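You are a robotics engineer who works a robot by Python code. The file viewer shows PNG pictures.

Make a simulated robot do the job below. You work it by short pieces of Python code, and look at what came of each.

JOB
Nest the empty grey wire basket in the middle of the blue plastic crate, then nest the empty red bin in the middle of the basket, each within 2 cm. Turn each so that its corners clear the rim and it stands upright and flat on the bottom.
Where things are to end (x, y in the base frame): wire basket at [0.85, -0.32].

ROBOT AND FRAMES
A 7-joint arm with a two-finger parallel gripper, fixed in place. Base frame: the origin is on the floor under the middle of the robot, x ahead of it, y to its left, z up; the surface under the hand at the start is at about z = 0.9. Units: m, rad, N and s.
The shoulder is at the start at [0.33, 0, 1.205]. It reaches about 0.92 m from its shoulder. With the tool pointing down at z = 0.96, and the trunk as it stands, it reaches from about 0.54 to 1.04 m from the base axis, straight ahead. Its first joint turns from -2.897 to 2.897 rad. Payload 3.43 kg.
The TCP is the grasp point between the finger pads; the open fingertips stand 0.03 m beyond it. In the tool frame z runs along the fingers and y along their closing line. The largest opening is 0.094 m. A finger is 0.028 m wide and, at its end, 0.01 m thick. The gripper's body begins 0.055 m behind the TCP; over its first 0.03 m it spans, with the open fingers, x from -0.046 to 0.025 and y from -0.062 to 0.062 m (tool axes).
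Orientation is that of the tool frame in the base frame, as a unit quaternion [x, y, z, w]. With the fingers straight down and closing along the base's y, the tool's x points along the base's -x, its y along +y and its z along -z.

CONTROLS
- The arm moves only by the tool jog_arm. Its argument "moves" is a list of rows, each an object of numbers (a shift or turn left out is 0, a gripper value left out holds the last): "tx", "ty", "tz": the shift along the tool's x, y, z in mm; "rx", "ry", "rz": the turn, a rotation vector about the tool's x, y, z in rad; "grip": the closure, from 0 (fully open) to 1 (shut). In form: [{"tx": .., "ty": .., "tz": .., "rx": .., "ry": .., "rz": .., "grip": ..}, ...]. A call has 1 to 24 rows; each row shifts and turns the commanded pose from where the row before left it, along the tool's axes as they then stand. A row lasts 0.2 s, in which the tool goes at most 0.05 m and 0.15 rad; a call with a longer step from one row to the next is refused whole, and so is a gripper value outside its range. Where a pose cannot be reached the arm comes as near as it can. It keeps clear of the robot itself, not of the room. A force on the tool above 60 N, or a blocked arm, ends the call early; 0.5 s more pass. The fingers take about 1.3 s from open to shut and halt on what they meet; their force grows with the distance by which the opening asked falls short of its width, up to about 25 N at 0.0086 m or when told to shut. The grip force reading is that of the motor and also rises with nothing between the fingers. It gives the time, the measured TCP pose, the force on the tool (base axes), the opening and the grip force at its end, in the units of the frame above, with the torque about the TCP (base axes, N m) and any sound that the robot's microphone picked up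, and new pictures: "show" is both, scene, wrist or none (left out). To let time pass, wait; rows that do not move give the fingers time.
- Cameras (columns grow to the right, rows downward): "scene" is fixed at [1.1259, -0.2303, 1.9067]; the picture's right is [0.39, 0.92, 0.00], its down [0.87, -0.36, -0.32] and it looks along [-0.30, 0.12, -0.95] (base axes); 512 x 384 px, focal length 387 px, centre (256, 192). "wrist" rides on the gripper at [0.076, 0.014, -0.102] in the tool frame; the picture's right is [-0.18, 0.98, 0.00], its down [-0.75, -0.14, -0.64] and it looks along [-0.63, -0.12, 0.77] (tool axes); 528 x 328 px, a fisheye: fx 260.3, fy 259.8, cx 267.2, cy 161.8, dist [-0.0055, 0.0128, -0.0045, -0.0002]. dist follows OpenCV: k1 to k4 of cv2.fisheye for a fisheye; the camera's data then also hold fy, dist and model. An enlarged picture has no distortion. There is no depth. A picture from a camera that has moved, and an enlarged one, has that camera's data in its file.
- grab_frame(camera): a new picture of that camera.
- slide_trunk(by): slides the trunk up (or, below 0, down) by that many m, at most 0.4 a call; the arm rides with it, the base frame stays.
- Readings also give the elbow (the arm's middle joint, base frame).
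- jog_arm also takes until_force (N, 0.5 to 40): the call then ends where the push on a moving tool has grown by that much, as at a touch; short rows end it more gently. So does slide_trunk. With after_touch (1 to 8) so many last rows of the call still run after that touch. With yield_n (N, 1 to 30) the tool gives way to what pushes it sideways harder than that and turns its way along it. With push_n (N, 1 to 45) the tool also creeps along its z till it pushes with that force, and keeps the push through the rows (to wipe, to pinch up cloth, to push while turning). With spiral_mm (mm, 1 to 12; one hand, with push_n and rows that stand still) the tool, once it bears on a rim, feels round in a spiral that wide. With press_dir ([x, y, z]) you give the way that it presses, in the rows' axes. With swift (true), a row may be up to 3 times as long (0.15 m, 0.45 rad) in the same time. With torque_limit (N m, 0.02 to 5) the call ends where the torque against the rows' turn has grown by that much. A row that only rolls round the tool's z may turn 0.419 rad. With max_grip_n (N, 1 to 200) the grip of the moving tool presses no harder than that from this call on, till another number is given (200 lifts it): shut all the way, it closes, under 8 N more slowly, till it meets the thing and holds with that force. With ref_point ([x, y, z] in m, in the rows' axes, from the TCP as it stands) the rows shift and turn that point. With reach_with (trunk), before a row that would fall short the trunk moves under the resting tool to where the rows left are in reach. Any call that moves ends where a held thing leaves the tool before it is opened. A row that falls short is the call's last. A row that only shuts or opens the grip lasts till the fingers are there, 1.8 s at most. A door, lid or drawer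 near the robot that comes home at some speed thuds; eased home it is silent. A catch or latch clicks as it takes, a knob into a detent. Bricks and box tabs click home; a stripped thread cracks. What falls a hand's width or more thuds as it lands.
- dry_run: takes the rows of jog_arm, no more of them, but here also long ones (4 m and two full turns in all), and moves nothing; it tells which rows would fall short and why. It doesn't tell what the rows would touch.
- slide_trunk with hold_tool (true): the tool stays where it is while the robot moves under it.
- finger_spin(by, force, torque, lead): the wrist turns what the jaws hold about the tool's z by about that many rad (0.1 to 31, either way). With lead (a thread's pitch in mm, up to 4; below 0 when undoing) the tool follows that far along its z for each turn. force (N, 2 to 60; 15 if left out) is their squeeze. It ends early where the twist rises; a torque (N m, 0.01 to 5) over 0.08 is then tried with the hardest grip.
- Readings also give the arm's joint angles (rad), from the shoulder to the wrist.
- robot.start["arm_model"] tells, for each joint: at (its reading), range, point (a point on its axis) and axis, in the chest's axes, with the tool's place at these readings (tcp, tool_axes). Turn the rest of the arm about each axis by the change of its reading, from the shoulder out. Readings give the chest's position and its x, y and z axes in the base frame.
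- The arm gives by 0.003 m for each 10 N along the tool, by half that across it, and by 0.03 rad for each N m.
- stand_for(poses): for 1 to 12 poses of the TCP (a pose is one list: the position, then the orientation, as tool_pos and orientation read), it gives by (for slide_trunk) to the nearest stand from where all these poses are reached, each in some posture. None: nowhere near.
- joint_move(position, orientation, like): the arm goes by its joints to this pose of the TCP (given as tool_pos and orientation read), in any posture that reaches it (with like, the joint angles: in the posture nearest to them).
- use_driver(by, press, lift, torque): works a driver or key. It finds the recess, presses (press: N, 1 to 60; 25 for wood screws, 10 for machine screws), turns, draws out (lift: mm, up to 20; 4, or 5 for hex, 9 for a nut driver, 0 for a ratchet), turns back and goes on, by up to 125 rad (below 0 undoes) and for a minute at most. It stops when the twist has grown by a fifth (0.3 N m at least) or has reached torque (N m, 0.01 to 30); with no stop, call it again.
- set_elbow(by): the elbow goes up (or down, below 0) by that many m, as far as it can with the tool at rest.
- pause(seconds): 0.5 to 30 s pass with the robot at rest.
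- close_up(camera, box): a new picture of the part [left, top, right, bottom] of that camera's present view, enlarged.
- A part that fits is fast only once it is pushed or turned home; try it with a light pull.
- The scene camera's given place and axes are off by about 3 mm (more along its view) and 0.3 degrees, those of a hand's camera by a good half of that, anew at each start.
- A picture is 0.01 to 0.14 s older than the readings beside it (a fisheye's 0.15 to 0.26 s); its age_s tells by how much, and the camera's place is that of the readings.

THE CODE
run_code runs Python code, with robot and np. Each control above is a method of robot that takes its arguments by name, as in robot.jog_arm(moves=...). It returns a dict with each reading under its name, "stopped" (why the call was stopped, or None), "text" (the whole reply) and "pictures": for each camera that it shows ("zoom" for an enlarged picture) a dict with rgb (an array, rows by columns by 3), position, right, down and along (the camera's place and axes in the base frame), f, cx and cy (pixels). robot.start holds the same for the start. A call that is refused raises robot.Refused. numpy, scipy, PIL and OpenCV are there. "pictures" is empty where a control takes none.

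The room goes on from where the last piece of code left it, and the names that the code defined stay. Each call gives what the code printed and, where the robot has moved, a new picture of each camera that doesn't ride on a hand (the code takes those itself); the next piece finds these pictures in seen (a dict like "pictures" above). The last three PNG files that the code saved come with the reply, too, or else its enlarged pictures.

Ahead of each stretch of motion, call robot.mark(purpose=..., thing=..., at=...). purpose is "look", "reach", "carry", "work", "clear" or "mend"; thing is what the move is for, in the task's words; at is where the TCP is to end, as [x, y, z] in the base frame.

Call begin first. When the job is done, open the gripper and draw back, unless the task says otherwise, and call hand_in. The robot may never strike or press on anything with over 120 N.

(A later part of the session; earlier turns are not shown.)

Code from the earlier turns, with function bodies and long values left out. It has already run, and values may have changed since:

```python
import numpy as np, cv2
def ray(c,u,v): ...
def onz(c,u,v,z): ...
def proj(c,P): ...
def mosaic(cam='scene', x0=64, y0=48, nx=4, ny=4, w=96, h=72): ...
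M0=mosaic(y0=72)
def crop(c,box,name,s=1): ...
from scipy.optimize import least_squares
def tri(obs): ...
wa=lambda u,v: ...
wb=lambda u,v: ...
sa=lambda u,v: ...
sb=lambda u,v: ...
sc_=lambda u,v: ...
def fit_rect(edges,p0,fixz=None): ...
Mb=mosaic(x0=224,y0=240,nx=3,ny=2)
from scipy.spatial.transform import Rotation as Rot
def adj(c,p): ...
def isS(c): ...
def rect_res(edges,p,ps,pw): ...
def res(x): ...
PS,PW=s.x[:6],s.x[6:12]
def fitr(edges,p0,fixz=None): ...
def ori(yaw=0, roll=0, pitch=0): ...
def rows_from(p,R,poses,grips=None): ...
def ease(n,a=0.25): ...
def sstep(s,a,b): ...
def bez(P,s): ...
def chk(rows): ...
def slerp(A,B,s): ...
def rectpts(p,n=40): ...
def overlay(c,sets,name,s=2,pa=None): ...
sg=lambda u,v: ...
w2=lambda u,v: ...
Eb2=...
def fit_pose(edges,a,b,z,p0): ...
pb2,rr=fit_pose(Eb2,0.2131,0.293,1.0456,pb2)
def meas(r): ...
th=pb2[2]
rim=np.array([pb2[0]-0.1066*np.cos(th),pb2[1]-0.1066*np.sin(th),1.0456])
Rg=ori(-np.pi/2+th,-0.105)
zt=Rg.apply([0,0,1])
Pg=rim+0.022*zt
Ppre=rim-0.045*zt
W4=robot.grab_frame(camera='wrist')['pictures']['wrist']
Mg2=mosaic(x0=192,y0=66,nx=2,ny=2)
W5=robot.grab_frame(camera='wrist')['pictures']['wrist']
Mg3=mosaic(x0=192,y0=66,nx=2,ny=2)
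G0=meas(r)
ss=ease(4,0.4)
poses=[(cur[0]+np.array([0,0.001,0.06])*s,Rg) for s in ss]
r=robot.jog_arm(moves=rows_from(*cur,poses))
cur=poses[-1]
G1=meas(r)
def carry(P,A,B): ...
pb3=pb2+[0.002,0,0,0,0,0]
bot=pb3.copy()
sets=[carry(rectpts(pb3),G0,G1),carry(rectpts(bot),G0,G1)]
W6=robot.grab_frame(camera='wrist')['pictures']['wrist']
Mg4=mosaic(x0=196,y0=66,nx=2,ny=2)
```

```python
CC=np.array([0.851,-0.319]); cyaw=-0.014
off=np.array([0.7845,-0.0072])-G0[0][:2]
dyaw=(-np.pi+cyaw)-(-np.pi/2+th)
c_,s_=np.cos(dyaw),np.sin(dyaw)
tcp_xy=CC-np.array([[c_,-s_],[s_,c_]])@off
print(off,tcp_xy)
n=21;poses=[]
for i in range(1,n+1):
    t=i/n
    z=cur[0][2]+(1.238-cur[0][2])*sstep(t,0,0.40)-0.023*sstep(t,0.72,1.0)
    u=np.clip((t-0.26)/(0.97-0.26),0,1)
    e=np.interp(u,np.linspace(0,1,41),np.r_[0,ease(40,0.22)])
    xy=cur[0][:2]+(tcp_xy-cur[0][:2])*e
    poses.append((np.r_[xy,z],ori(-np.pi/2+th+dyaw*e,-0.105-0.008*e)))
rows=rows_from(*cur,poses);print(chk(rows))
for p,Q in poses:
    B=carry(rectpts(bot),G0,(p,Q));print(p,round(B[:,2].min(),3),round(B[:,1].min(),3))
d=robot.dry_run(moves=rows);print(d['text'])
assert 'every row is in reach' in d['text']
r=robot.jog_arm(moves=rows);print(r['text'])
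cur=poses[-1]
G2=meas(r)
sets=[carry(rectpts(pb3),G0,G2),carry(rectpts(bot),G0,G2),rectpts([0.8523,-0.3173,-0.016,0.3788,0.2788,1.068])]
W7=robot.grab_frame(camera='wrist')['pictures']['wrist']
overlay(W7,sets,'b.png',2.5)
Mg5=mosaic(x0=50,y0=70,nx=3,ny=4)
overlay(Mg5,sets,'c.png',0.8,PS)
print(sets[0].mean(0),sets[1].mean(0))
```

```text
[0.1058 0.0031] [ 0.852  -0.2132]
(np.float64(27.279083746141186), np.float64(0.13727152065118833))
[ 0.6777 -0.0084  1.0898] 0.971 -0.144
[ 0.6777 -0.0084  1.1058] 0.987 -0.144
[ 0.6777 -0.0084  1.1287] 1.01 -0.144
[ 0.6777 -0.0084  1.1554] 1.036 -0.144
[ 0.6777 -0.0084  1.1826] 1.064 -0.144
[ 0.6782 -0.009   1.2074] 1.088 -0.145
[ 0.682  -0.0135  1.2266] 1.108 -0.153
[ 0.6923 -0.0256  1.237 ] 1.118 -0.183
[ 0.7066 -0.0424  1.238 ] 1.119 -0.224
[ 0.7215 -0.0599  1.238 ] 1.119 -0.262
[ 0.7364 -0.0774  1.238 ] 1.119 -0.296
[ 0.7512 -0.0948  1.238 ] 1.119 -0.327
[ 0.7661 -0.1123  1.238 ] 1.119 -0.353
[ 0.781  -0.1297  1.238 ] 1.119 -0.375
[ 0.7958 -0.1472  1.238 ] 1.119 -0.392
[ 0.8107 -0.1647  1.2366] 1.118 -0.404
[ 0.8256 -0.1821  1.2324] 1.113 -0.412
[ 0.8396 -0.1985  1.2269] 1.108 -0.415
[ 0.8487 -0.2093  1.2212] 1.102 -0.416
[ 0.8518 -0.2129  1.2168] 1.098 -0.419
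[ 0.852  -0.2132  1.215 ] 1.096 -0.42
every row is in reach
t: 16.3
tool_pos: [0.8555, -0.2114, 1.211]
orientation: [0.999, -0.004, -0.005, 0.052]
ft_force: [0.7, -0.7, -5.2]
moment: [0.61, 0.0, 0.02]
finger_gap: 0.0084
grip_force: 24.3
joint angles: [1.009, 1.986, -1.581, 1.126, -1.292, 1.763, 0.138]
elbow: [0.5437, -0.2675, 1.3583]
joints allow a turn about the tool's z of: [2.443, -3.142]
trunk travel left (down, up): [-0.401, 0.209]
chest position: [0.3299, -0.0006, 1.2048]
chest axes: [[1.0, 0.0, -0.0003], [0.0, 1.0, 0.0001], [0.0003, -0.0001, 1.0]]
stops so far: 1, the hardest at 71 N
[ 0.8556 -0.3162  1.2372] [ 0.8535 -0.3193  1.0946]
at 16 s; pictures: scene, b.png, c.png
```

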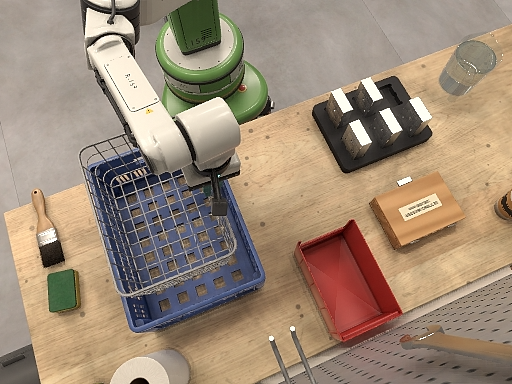

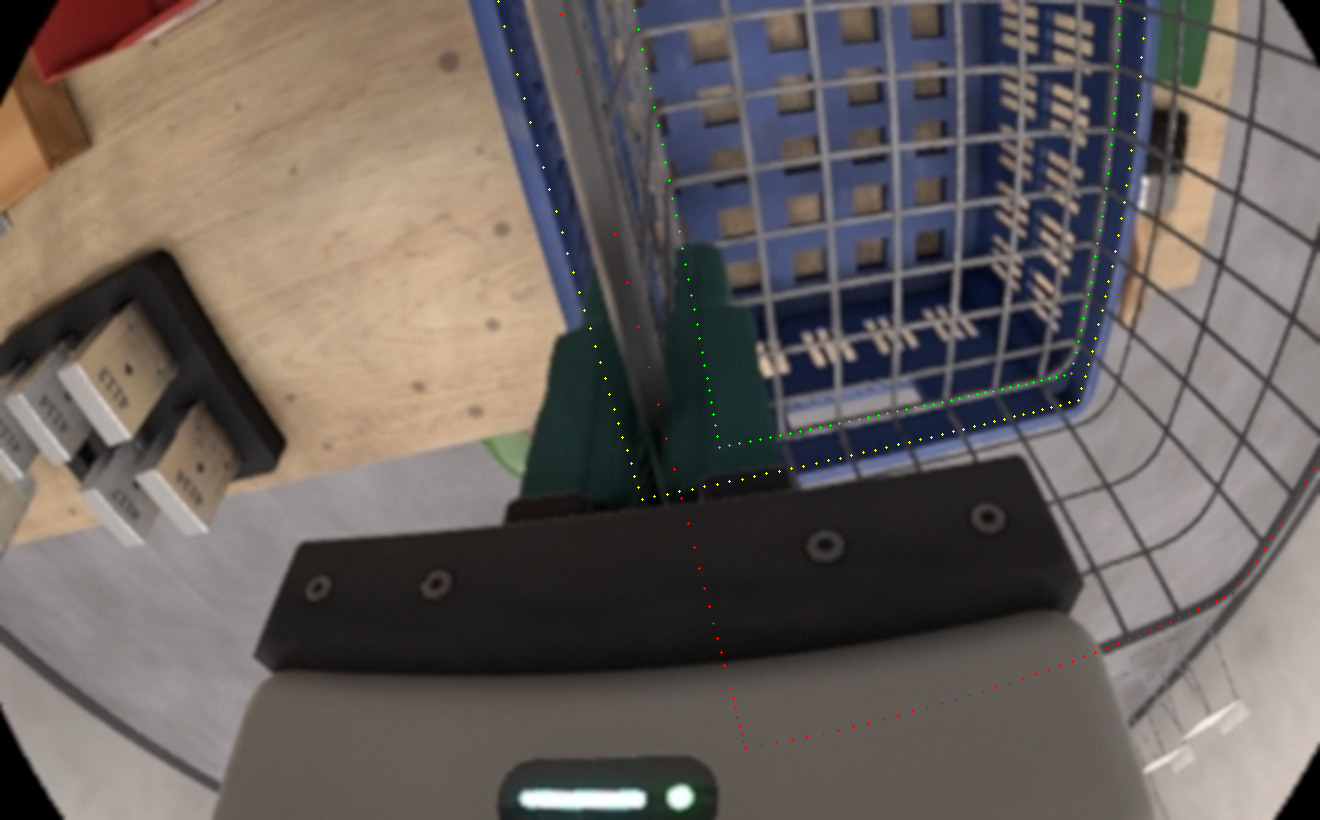

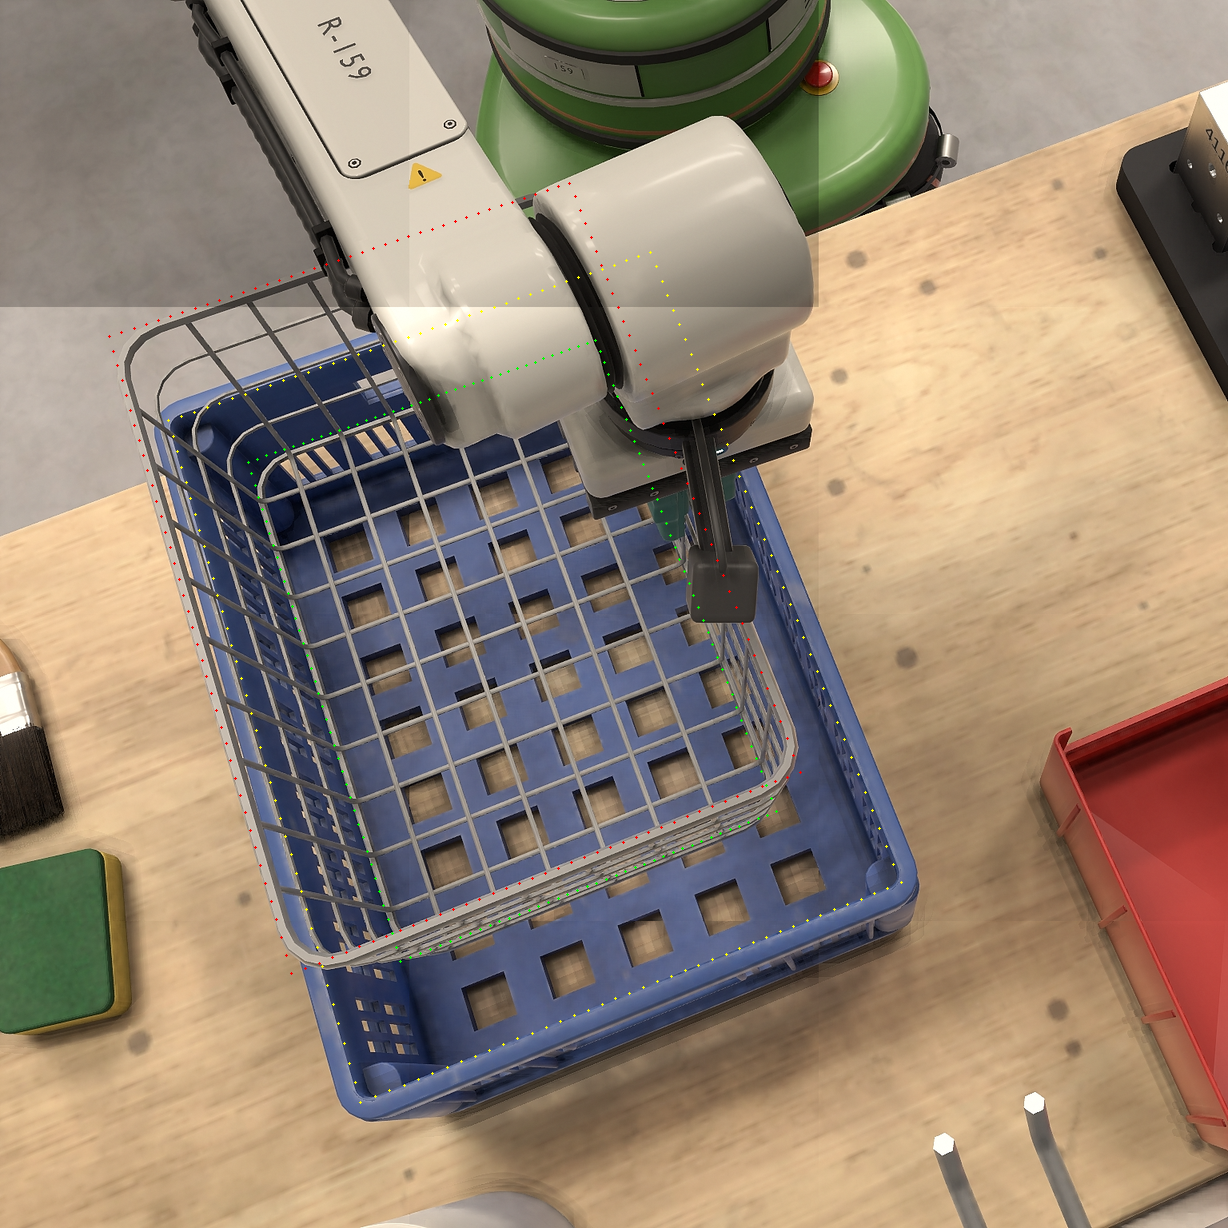

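```python
Rp=ori(-np.pi+cyaw,-0.100)
P1=np.array([0.850,-0.2145,1.046])
ss=ease(8,0.3)
poses=[(np.r_[cur[0][:2]+(P1[:2]-cur[0][:2])*min(1,3*s),cur[0][2]+(P1[2]-cur[0][2])*s],slerp(cur[1],Rp,min(1,2*s))) for s in ss]
r=robot.jog_arm(moves=rows_from(*cur,poses));print(r['text'])
assert r['stopped'] is None
cur=poses[-1]
poses=[(cur[0]+[0,0,-0.004*i],Rp) for i in range(1,7)]
r=robot.jog_arm(moves=rows_from(*cur,poses),until_force=4.5);print(r['text'])
G3=meas(r)
sets=[carry(rectpts(pb3),G0,G3),carry(rectpts(bot),G0,G3),rectpts([0.8523,-0.3173,-0.016,0.3788,0.2788,1.068])]
W8=robot.grab_frame(camera='wrist')['pictures']['wrist']
overlay(W8,sets,'b.png',2.5)
Mg6=mosaic(x0=76,y0=120,nx=2,ny=3)
overlay(Mg6,sets,'c.png',1,PS)
print(sets[0].mean(0),sets[1].mean(0),sets[1][:,2].min(),sets[1][:,2].max())
```

```text
t: 18.4
tool_pos: [0.8519, -0.2114, 1.0429]
orientation: [0.999, -0.003, -0.007, 0.049]
ft_force: [0.2, 0.2, -4.9]
moment: [0.57, 0.0, 0.02]
finger_gap: 0.0084
grip_force: 25.7
joint angles: [1.052, 1.765, -1.709, 1.316, -1.438, 1.527, 0.253]
elbow: [0.543, -0.2984, 1.2753]
joints allow a turn about the tool's z of: [2.793, -3.142]
trunk travel left (down, up): [-0.401, 0.209]
chest position: [0.3299, -0.0006, 1.2048]
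chest axes: [[1.0, 0.0, -0.0003], [0.0, 1.0, 0.0001], [0.0003, -0.0001, 1.0]]
stops so far: 1, the hardest at 71 N
t: 19.8
tool_pos: [0.8524, -0.2126, 1.0358]
orientation: [0.999, -0.004, -0.002, 0.05]
ft_force: [-0.2, 0.4, -4.7]
moment: [0.55, -0.22, 0.0]
finger_gap: 0.0084
grip_force: 24.9
joint angles: [1.056, 1.756, -1.716, 1.332, -1.452, 1.506, 0.267]
elbow: [0.5429, -0.2996, 1.2677]
joints allow a turn about the tool's z of: [2.793, -3.142]
trunk travel left (down, up): [-0.4, 0.21]
chest position: [0.3299, -0.0006, 1.2047]
chest axes: [[1.0, 0.0, -0.0003], [0.0, 1.0, 0.0001], [0.0003, -0.0001, 1.0]]
stops so far: 1, the hardest at 71 N
stopped in row 5: the force on the tool changed by as much as was asked; the commanded pose now lies on the row's line, as far along as the tool got
[ 0.8523 -0.3175  1.0616] [ 0.8512 -0.32    0.919 ] 0.9161883313835689 0.9218222726676155
at 20 s; pictures: scene, b.png, c.png
```

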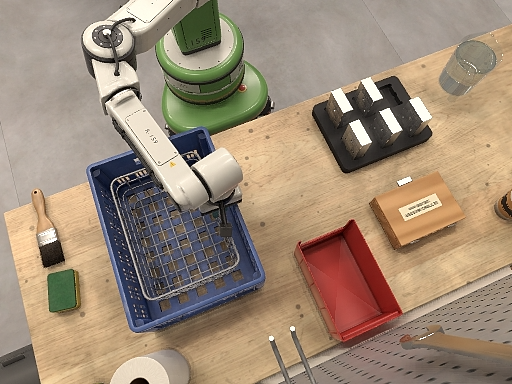

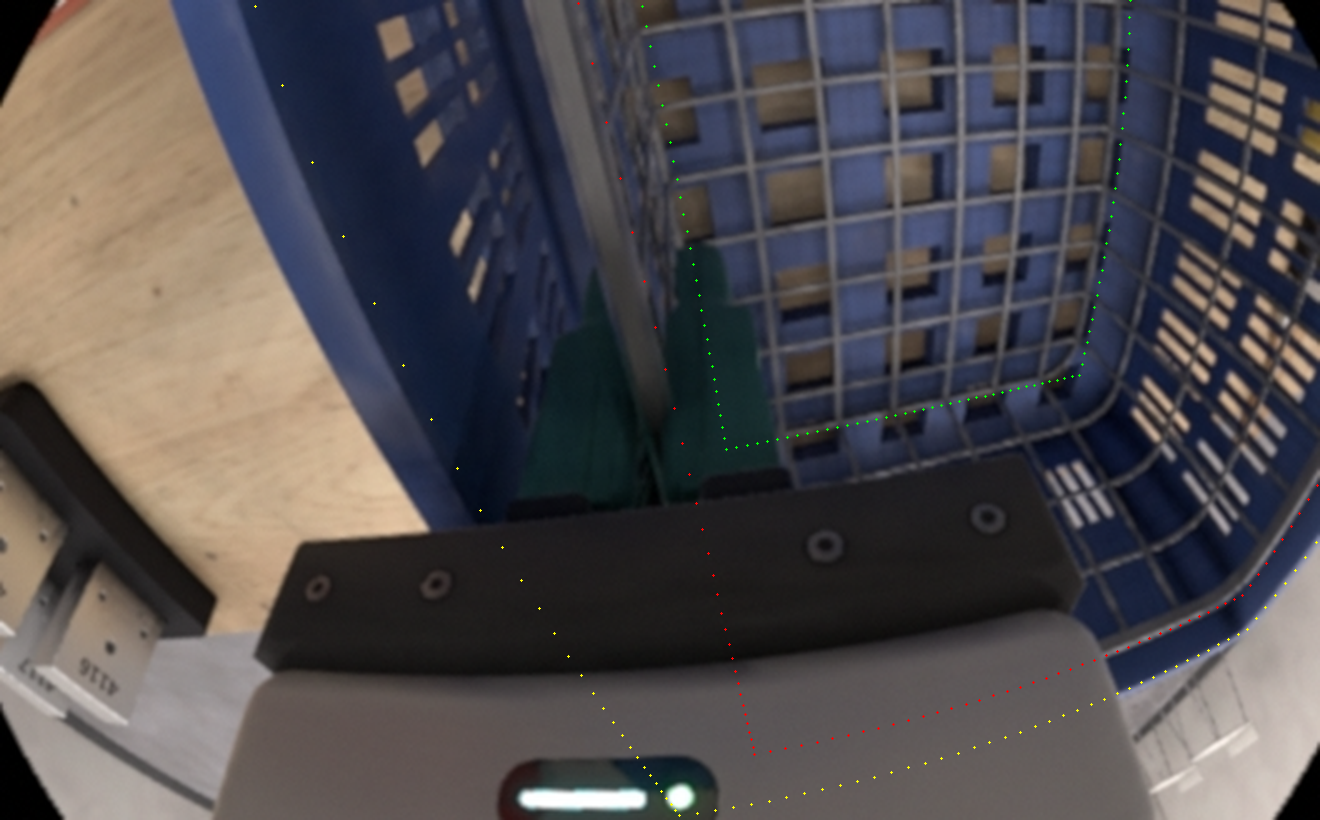

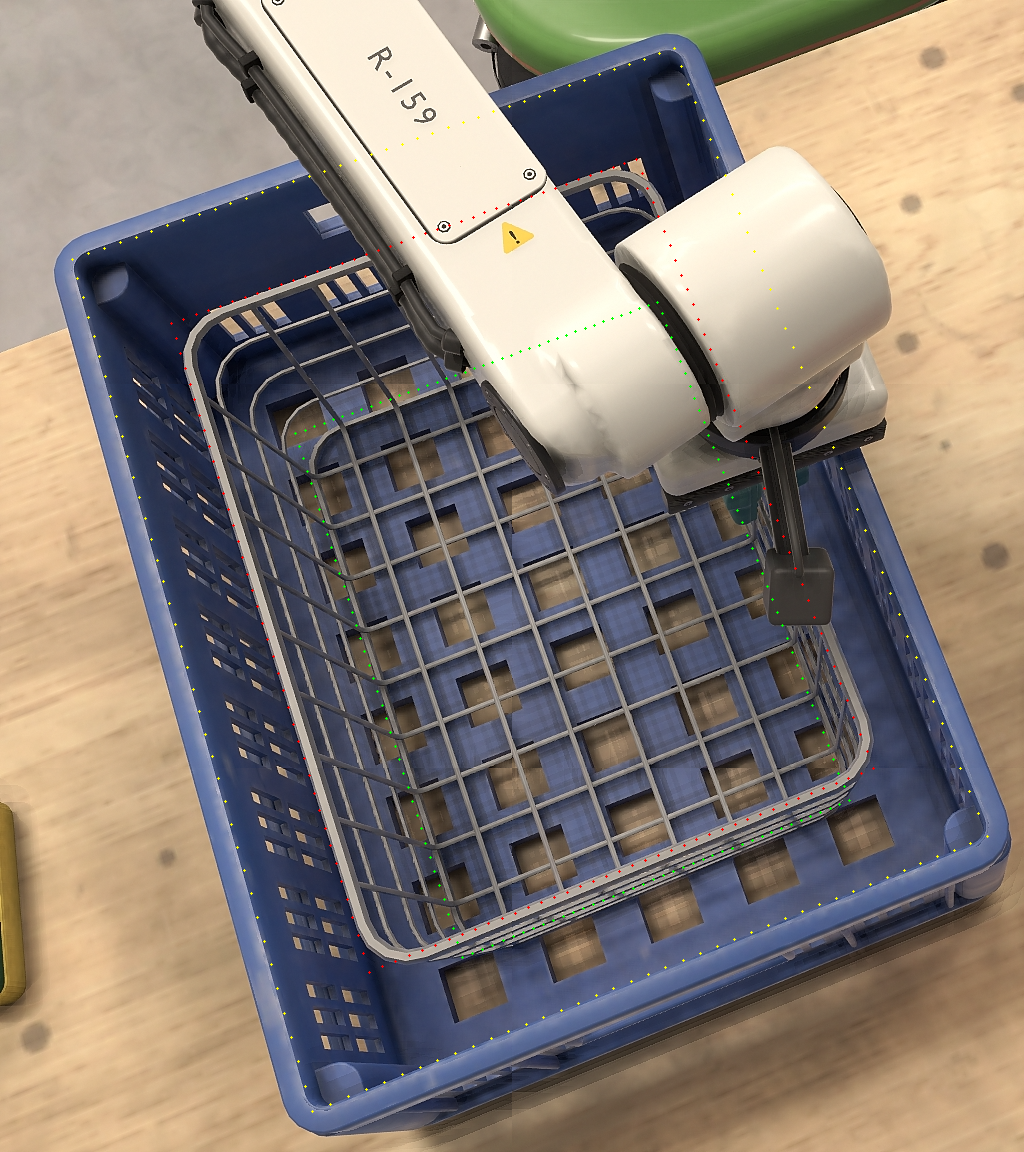

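```python
cur=(np.array([0.850,-0.2145,1.0358]),Rp)
Rp2=ori(-np.pi+cyaw,-0.088)
poses=[(cur[0]+[0,0,-0.0015],slerp(Rp,Rp2,0.5)),(cur[0]+[0,0,-0.003],Rp2)]
r=robot.jog_arm(moves=rows_from(*cur,poses));print(r['text'])
cur=poses[-1]
if r['ft_force'][2]>-2.5:
    robot.mark(purpose='clear',thing='grey wire basket',at=[0.85,-0.207,1.125])
    r=robot.jog_arm(moves=[dict(grip=0.79)]);print(r['text'])
G3=meas(r)
W9=robot.grab_frame(camera='wrist')['pictures']['wrist']
overlay(W9,[],'b.png',2.5)
Mg6=mosaic(x0=76,y0=120,nx=2,ny=3)
overlay(Mg6,[rectpts([0.851,-0.319,-0.014,0.293,0.2131,1.058])],'c.png',1,PS)
```

```text
t: 20.5
tool_pos: [0.8507, -0.2129, 1.0356]
orientation: [0.999, -0.004, -0.001, 0.045]
ft_force: [1.9, 0.6, 2.2]
moment: [0.45, -0.16, -0.02]
finger_gap: 0.0084
grip_force: 25.0
joint angles: [1.059, 1.752, -1.714, 1.332, -1.449, 1.506, 0.262]
elbow: [0.5413, -0.2979, 1.2656]
joints allow a turn about the tool's z of: [2.793, -3.142]
trunk travel left (down, up): [-0.4, 0.21]
chest position: [0.3298, -0.0006, 1.205]
chest axes: [[1.0, 0.0, -0.0002], [0.0, 1.0, 0.0001], [0.0002, -0.0001, 1.0]]
stops so far: 1, the hardest at 71 N
t: 21.7
tool_pos: [0.8508, -0.2124, 1.0352]
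orientation: [0.999, -0.004, -0.002, 0.048]
ft_force: [0.4, -0.4, -0.2]
mean force: [-0.1, -0.25, -0.5]
moment: [0.0, 0.02, 0.02]
finger_gap: 0.0192
grip_force: 0.0
joint angles: [1.058, 1.752, -1.714, 1.332, -1.45, 1.504, 0.264]
elbow: [0.5419, -0.303, 1.2656]
joints allow a turn about the tool's z of: [2.793, -3.142]
trunk travel left (down, up): [-0.4, 0.21]
chest position: [0.3297, -0.0006, 1.2049]
chest axes: [[1.0, 0.0001, -0.0002], [-0.0001, 1.0, 0.0001], [0.0002, -0.0001, 1.0]]
stops so far: 1, the hardest at 71 N
at 22 s; pictures: scene, b.png, c.png
```

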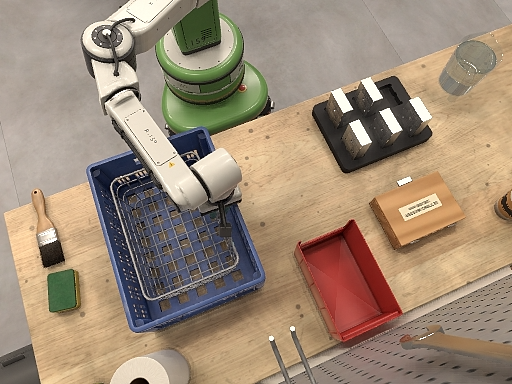

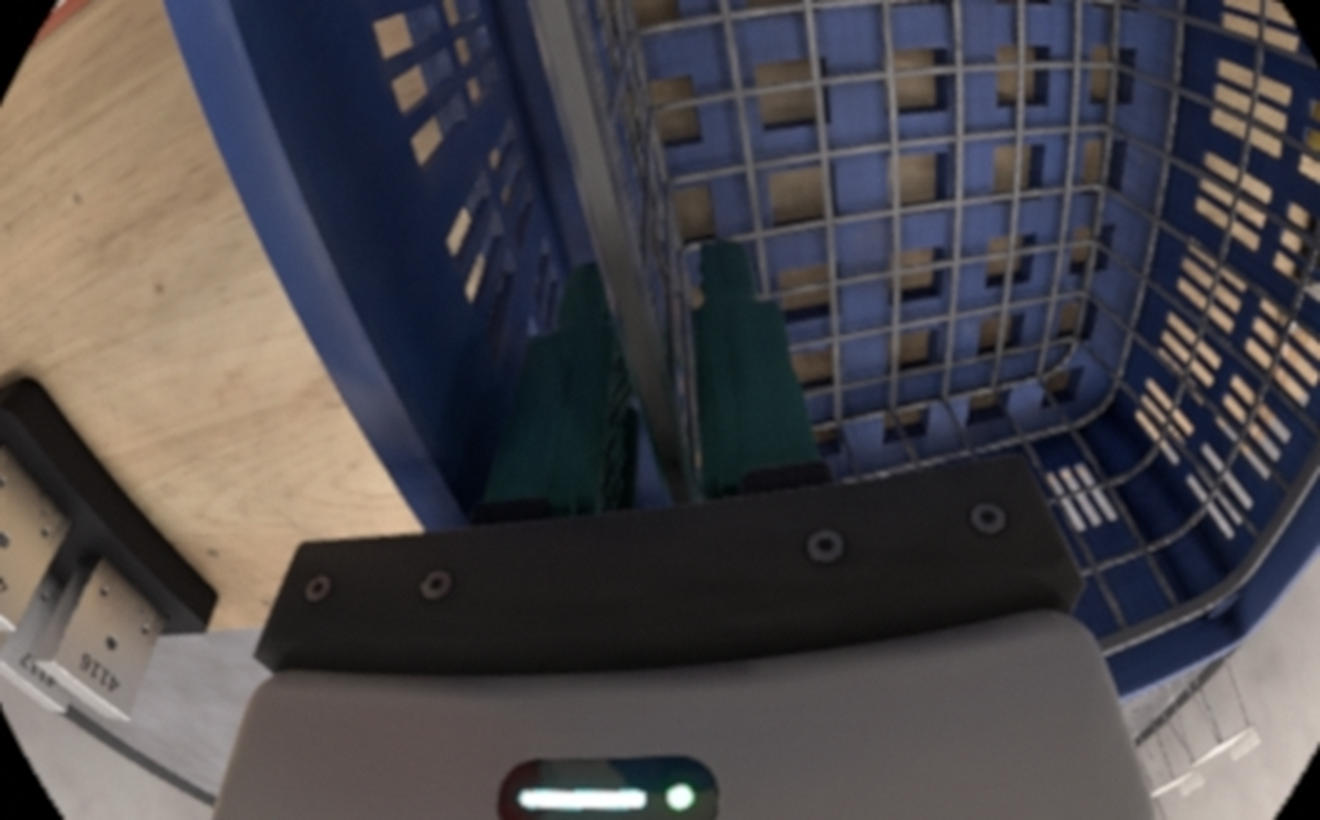

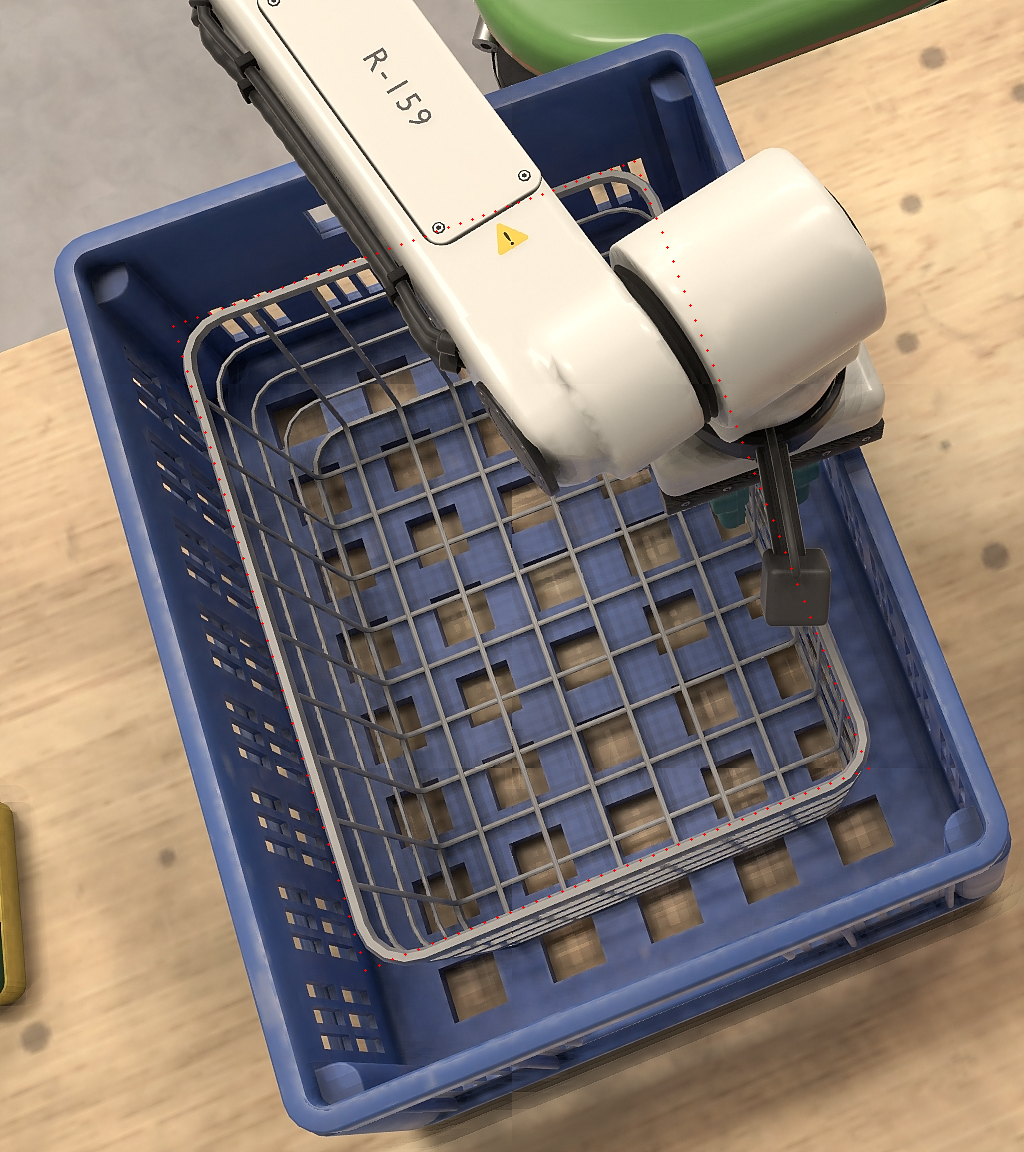

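```python
Mba=adj(Mb,PS)
for nm,uv in dict(peg1=(252,524),peg2=(365,472),peg2b=(478,765),wrench=(937,545),wrench2=(1165,470)).items():
    print(nm,[onz(Mba,*uv,z).round(3).tolist() for z in (1.1,1.2,1.3,1.4,1.5)])
print('table edge',onz(Mba,700,515,0.9),onz(Mba,1300,230,0.9))
def ony(c,u,v,y):
    o,d=ray(c,u,v); return o+d*(y-o[1])/d[1]
M0a=adj(M0,PS)
for u,v in [(125,298),(183,425),(243,560),(306,694),(103,333),(153,447),(207,565),(263,688)]:
    print('rib',ony(M0a,u+1150,v+700,-0.074))
Mbin=mosaic(x0=256,y0=204,nx=2,ny=2)
binp=np.array([1.1163,0.0012,-0.001,0.2341,0.149,1.025])
overlay(Mbin,[rectpts(binp)],'c.png',1,PS)
for pit,x,y in((0.35,1.10,-0.072),(0.35,1.105,-0.072),(0.38,1.11,-0.072),(0.40,1.115,-0.072)):
    Rb=ori(-np.pi,0,pit);zb=Rb.apply([0,0,1]);P=np.array([x,y,1.019])
    d=robot.dry_run(moves=rows_from(*cur,[(cur[0]+[0,0.007,0.085],cur[1]),(P-0.07*zb,Rb),(P,Rb),(P+[-0.003,0,0.02],Rb),(P+[-0.05,0,0.12],Rb),(P+[-0.15,-0.03,0.2],Rb)]))
    print(pit,x,np.linalg.norm(P-0.205*zb-[0.33,0,1.205]).round(4),d['text'])
```

```text
peg1 [[1.163, -0.21, 1.1], [1.159, -0.213, 1.2], [1.154, -0.215, 1.3], [1.15, -0.218, 1.4], [1.145, -0.22, 1.5]]
peg2 [[1.163, -0.165, 1.1], [1.158, -0.173, 1.2], [1.154, -0.181, 1.3], [1.149, -0.189, 1.4], [1.145, -0.197, 1.5]]
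peg2b [[1.267, -0.168, 1.1], [1.25, -0.176, 1.2], [1.232, -0.184, 1.3], [1.215, -0.191, 1.4], [1.197, -0.199, 1.5]]
wrench [[1.266, 0.017, 1.1], [1.249, -0.013, 1.2], [1.232, -0.044, 1.3], [1.214, -0.075, 1.4], [1.197, -0.105, 1.5]]
wrench2 [[1.276, 0.108, 1.1], [1.258, 0.066, 1.2], [1.239, 0.024, 1.3], [1.221, -0.018, 1.4], [1.202, -0.06, 1.5]]
table edge [ 1.248 -0.015  0.9  ] [1.2451 0.3086 0.9   ]
rib [ 1.0396 -0.074   1.0197]
rib [ 1.0973 -0.074   1.0197]
rib [ 1.1562 -0.074   1.0162]
rib [ 1.2125 -0.074   1.0202]
rib [ 1.0414 -0.074   0.9258]
rib [ 1.0978 -0.074   0.9221]
rib [ 1.1549 -0.074   0.9244]
rib [ 1.212  -0.074   0.9259]
0.35 1.1 0.7034 every row is in reach
0.35 1.105 0.7084 would fall short: row 3, 4 (row 3: joint 4 at its end (1 is at the shoulder); short by 0.022 m and 0.0 rad; another posture of the arm reaches the last pose; with reach_with the robot looks for a place from which the rows are in reach)
0.38 1.11 0.7076 would fall short: row 3, 4 (row 3: joint 4 at its end (1 is at the shoulder); short by 0.016 m and 0.0 rad; another posture of the arm reaches the last pose; with reach_with the robot looks for a place from which the rows are in reach)
0.4 1.115 0.7088 would fall short: row 3, 4 (row 3: joint 4 at its end (1 is at the shoulder); short by 0.019 m and 0.0 rad; another posture of the arm reaches the last pose; with reach_with the robot looks for a place from which the rows are in reach)
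at 22 s; pictures: scene, c.png
```

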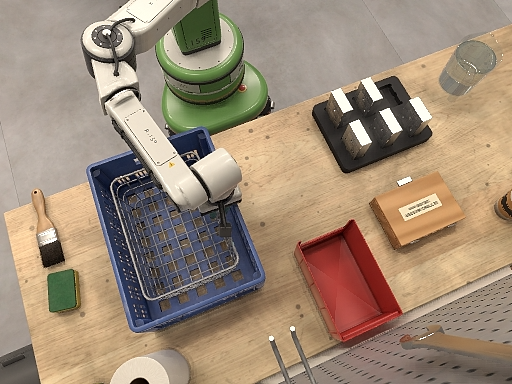

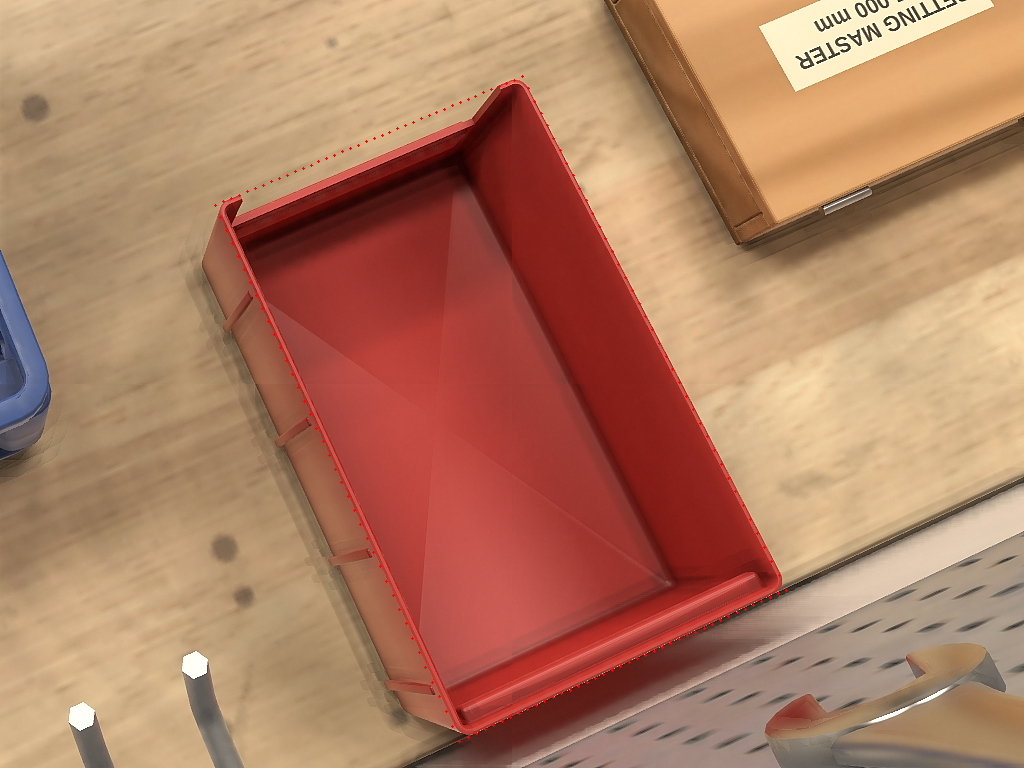

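```python
zc=cur[1].apply([0,0,1])
Pc=cur[0]-0.09*zc
poses=[(cur[0]+(Pc-cur[0])*s,cur[1]) for s in ease(4,0.35)]
r=robot.jog_arm(moves=rows_from(*cur,poses));print(r['text'])
assert r['stopped'] is None and abs(r['ft_force'][2])<2.5
cur=poses[-1]
Rb=ori(-np.pi-0.001,0.033,0.36);zb=Rb.apply([0,0,1]);print(zb)
Pb=np.array([1.093,-0.0718,1.019]);Pbpre=Pb-0.062*zb
ss=ease(10,0.3)
poses=[(bez([cur[0],cur[0]+[0.05,0.05,0.025],Pbpre-0.075*zb,Pbpre],s),slerp(cur[1],Rb,sstep(s,0,0.9))) for s in ss]
for p,Q in poses:print(p)
rows=rows_from(*cur,poses,[0.5]*10);print(chk(rows))
d=robot.dry_run(moves=rows);assert 'every row is in reach' in d['text']
robot.mark(purpose='reach',thing='red bin',at=[float(v) for v in Pb])
r=robot.jog_arm(moves=rows);print(r['text'])
cur=poses[-1];print(cur[0],cur[1].as_quat())
W10=robot.grab_frame(camera='wrist')['pictures']['wrist']
binb=binp.copy();binb[3:]=[0.226,0.141,0.9]
overlay(W10,[rectpts(binp),rectpts(binb)],'b.png',2.5)
Mbin2=mosaic(x0=256,y0=204,nx=2,ny=2)
overlay(Mbin2,[rectpts(binp)],'c.png',1,PS)
```

```text
t: 23.0
tool_pos: [0.8527, -0.2053, 1.1202]
orientation: [0.999, -0.003, -0.007, 0.046]
ft_force: [-0.5, -0.1, -0.3]
moment: [-0.01, 0.03, -0.04]
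finger_gap: 0.0192
grip_force: 0.0
joint angles: [1.042, 1.871, -1.639, 1.276, -1.351, 1.627, 0.229]
elbow: [0.5409, -0.2908, 1.3121]
joints allow a turn about the tool's z of: [2.793, -3.142]
trunk travel left (down, up): [-0.4, 0.21]
chest position: [0.3298, -0.0006, 1.2048]
chest axes: [[1.0, 0.0, -0.0002], [0.0, 1.0, 0.0001], [0.0002, -0.0001, 1.0]]
stops so far: 1, the hardest at 71 N
[ 0.3521  0.0326 -0.9354]
[ 0.8526 -0.2042  1.1236]
[ 0.8655 -0.1927  1.1285]
[ 0.8941 -0.1707  1.1347]
[ 0.9307 -0.146   1.1375]
[ 0.9695 -0.1224  1.1354]
[ 1.0069 -0.1016  1.1276]
[ 1.0393 -0.0854  1.1134]
[ 1.0615 -0.0762  1.094 ]
[ 1.0698 -0.074   1.0803]
[ 1.0712 -0.0738  1.077 ]
(np.float64(45.502758946211145), np.float64(0.08856953989745768))
t: 25.4
tool_pos: [1.0702, -0.072, 1.0717]
orientation: [0.985, 0.004, 0.171, -0.016]
ft_force: [1.1, 0.1, 0.3]
moment: [-0.01, -0.02, 0.03]
finger_gap: 0.047
grip_force: 0.1
joint angles: [0.468, 1.679, -1.646, 0.552, -1.447, 1.279, 0.073]
elbow: [0.6752, -0.136, 1.2455]
joints allow a turn about the tool's z of: [2.967, -2.967]
trunk travel left (down, up): [-0.4, 0.21]
chest position: [0.3298, -0.0005, 1.2048]
chest axes: [[1.0, 0.0001, -0.0003], [-0.0001, 1.0, 0.0], [0.0003, 0.0, 1.0]]
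stops so far: 1, the hardest at 71 N
[ 1.0712 -0.0738  1.077 ] [ 0.9837  0.0025  0.179  -0.0161]
at 25 s; pictures: scene, b.png, c.png
```

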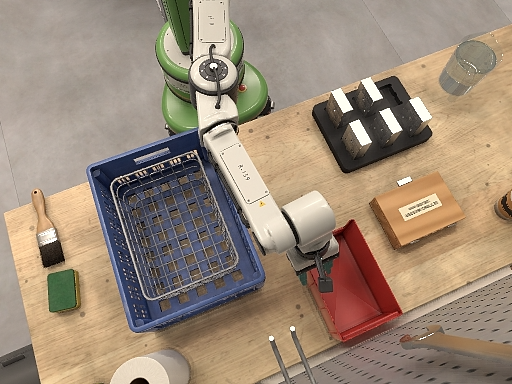

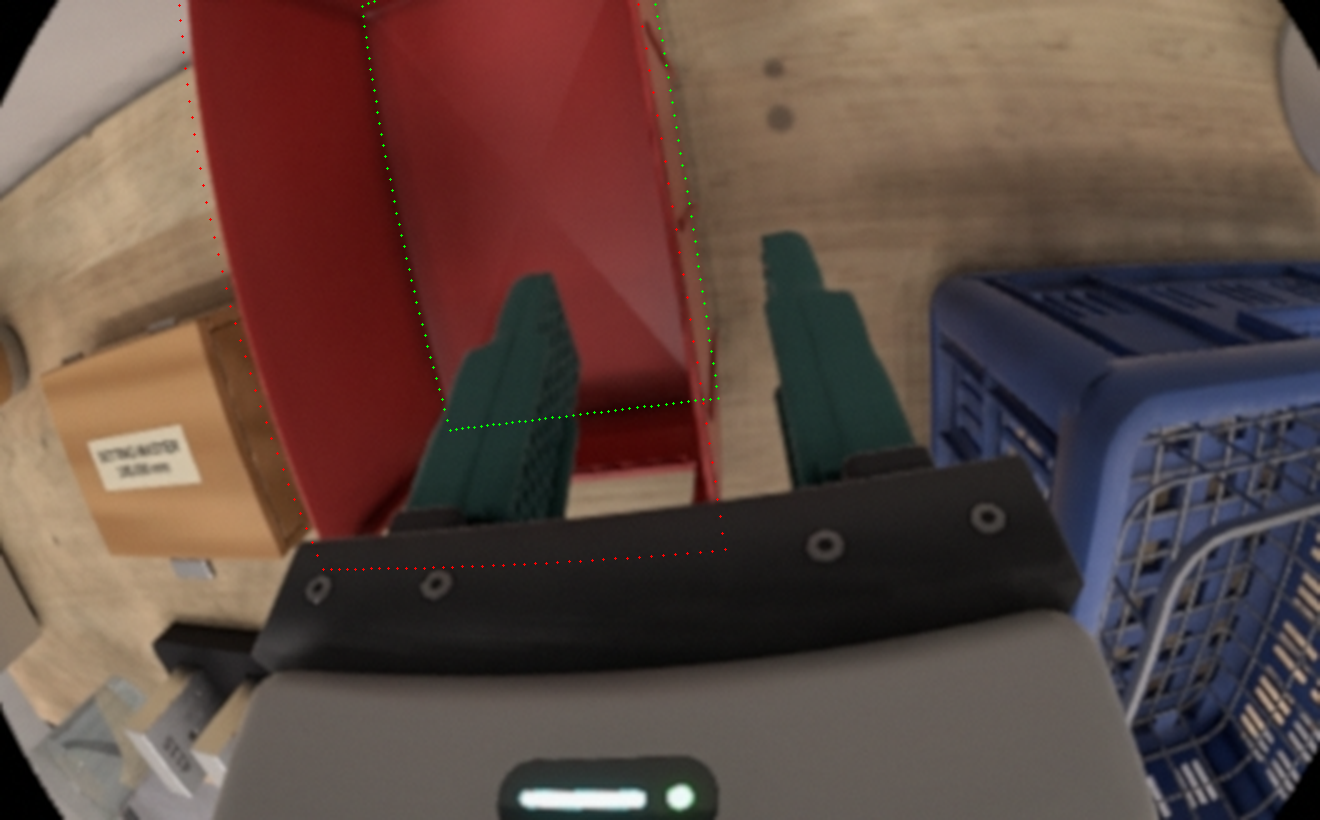

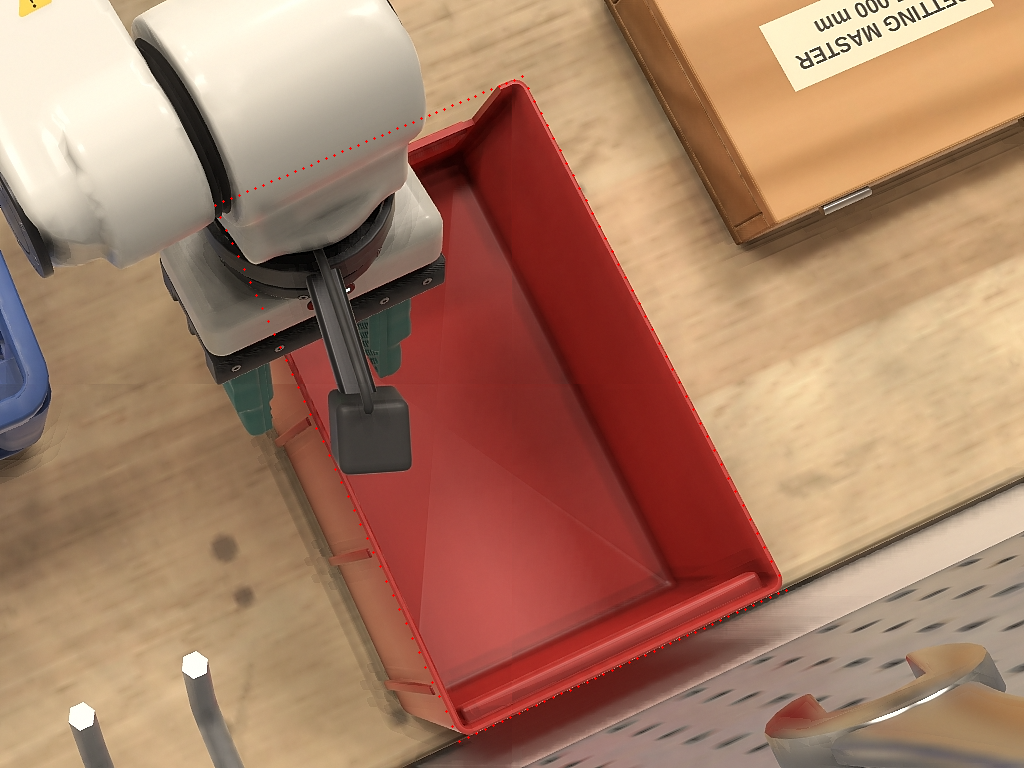

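```python
Pb=np.array([1.093,-0.0730,1.020])
poses=[(cur[0]+(Pb-cur[0])*s,Rb) for s in (0.33,0.67,1)]
r=robot.jog_arm(moves=rows_from(*cur,poses),until_force=8);print(r['text'])
if r['stopped'] is None and np.linalg.norm(np.array(r['tool_pos'])-Pb)<0.008:
    cur=poses[-1]
    r=robot.jog_arm(moves=[dict(grip=1.0)]);print(r['text'])
W11=robot.grab_frame(camera='wrist')['pictures']['wrist']
overlay(W11,[rectpts(binp),rectpts(binb)],'b.png',2.5)
Mbin3=mosaic(x0=256,y0=204,nx=2,ny=2)
overlay(Mbin3,[rectpts(binp)],'c.png',1,PS)
Mk=mosaic(x0=76,y0=120,nx=2,ny=3)
overlay(Mk,[rectpts([0.851,-0.319,-0.014,0.293,0.2131,1.0596])],'a.png',1,PS)
```

```text
t: 28.2
tool_pos: [1.0948, -0.0698, 1.0146]
orientation: [0.985, 0.004, 0.171, -0.016]
ft_force: [0.1, -0.4, 0.2]
moment: [0.0, 0.0, -0.04]
finger_gap: 0.047
grip_force: 0.0
joint angles: [0.319, 1.578, -1.646, 0.251, -1.436, 1.218, -0.089]
elbow: [0.6933, -0.08, 1.2059]
joints allow a turn about the tool's z of: [2.967, -2.793]
trunk travel left (down, up): [-0.4, 0.21]
chest position: [0.3298, -0.0006, 1.2049]
chest axes: [[1.0, -0.0001, -0.0003], [0.0001, 1.0, 0.0001], [0.0003, -0.0001, 1.0]]
stops so far: 1, the hardest at 71 N
t: 29.6
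tool_pos: [1.0946, -0.0699, 1.0143]
orientation: [0.985, 0.003, 0.172, -0.015]
ft_force: [-0.3, -0.3, -0.3]
mean force: [-0.36, -0.11, -0.03]
moment: [0.0, 0.03, -0.02]
finger_gap: 0.0073
grip_force: 25.1
joint angles: [0.323, 1.58, -1.648, 0.258, -1.44, 1.218, -0.082]
elbow: [0.6934, -0.0826, 1.2047]
joints allow a turn about the tool's z of: [2.967, -2.793]
trunk travel left (down, up): [-0.4, 0.21]
chest position: [0.3298, -0.0005, 1.2048]
chest axes: [[1.0, 0.0, -0.0003], [0.0, 1.0, 0.0], [0.0003, 0.0, 1.0]]
stops so far: 1, the hardest at 71 N
at 30 s; pictures: scene, b.png, c.png, a.png
```

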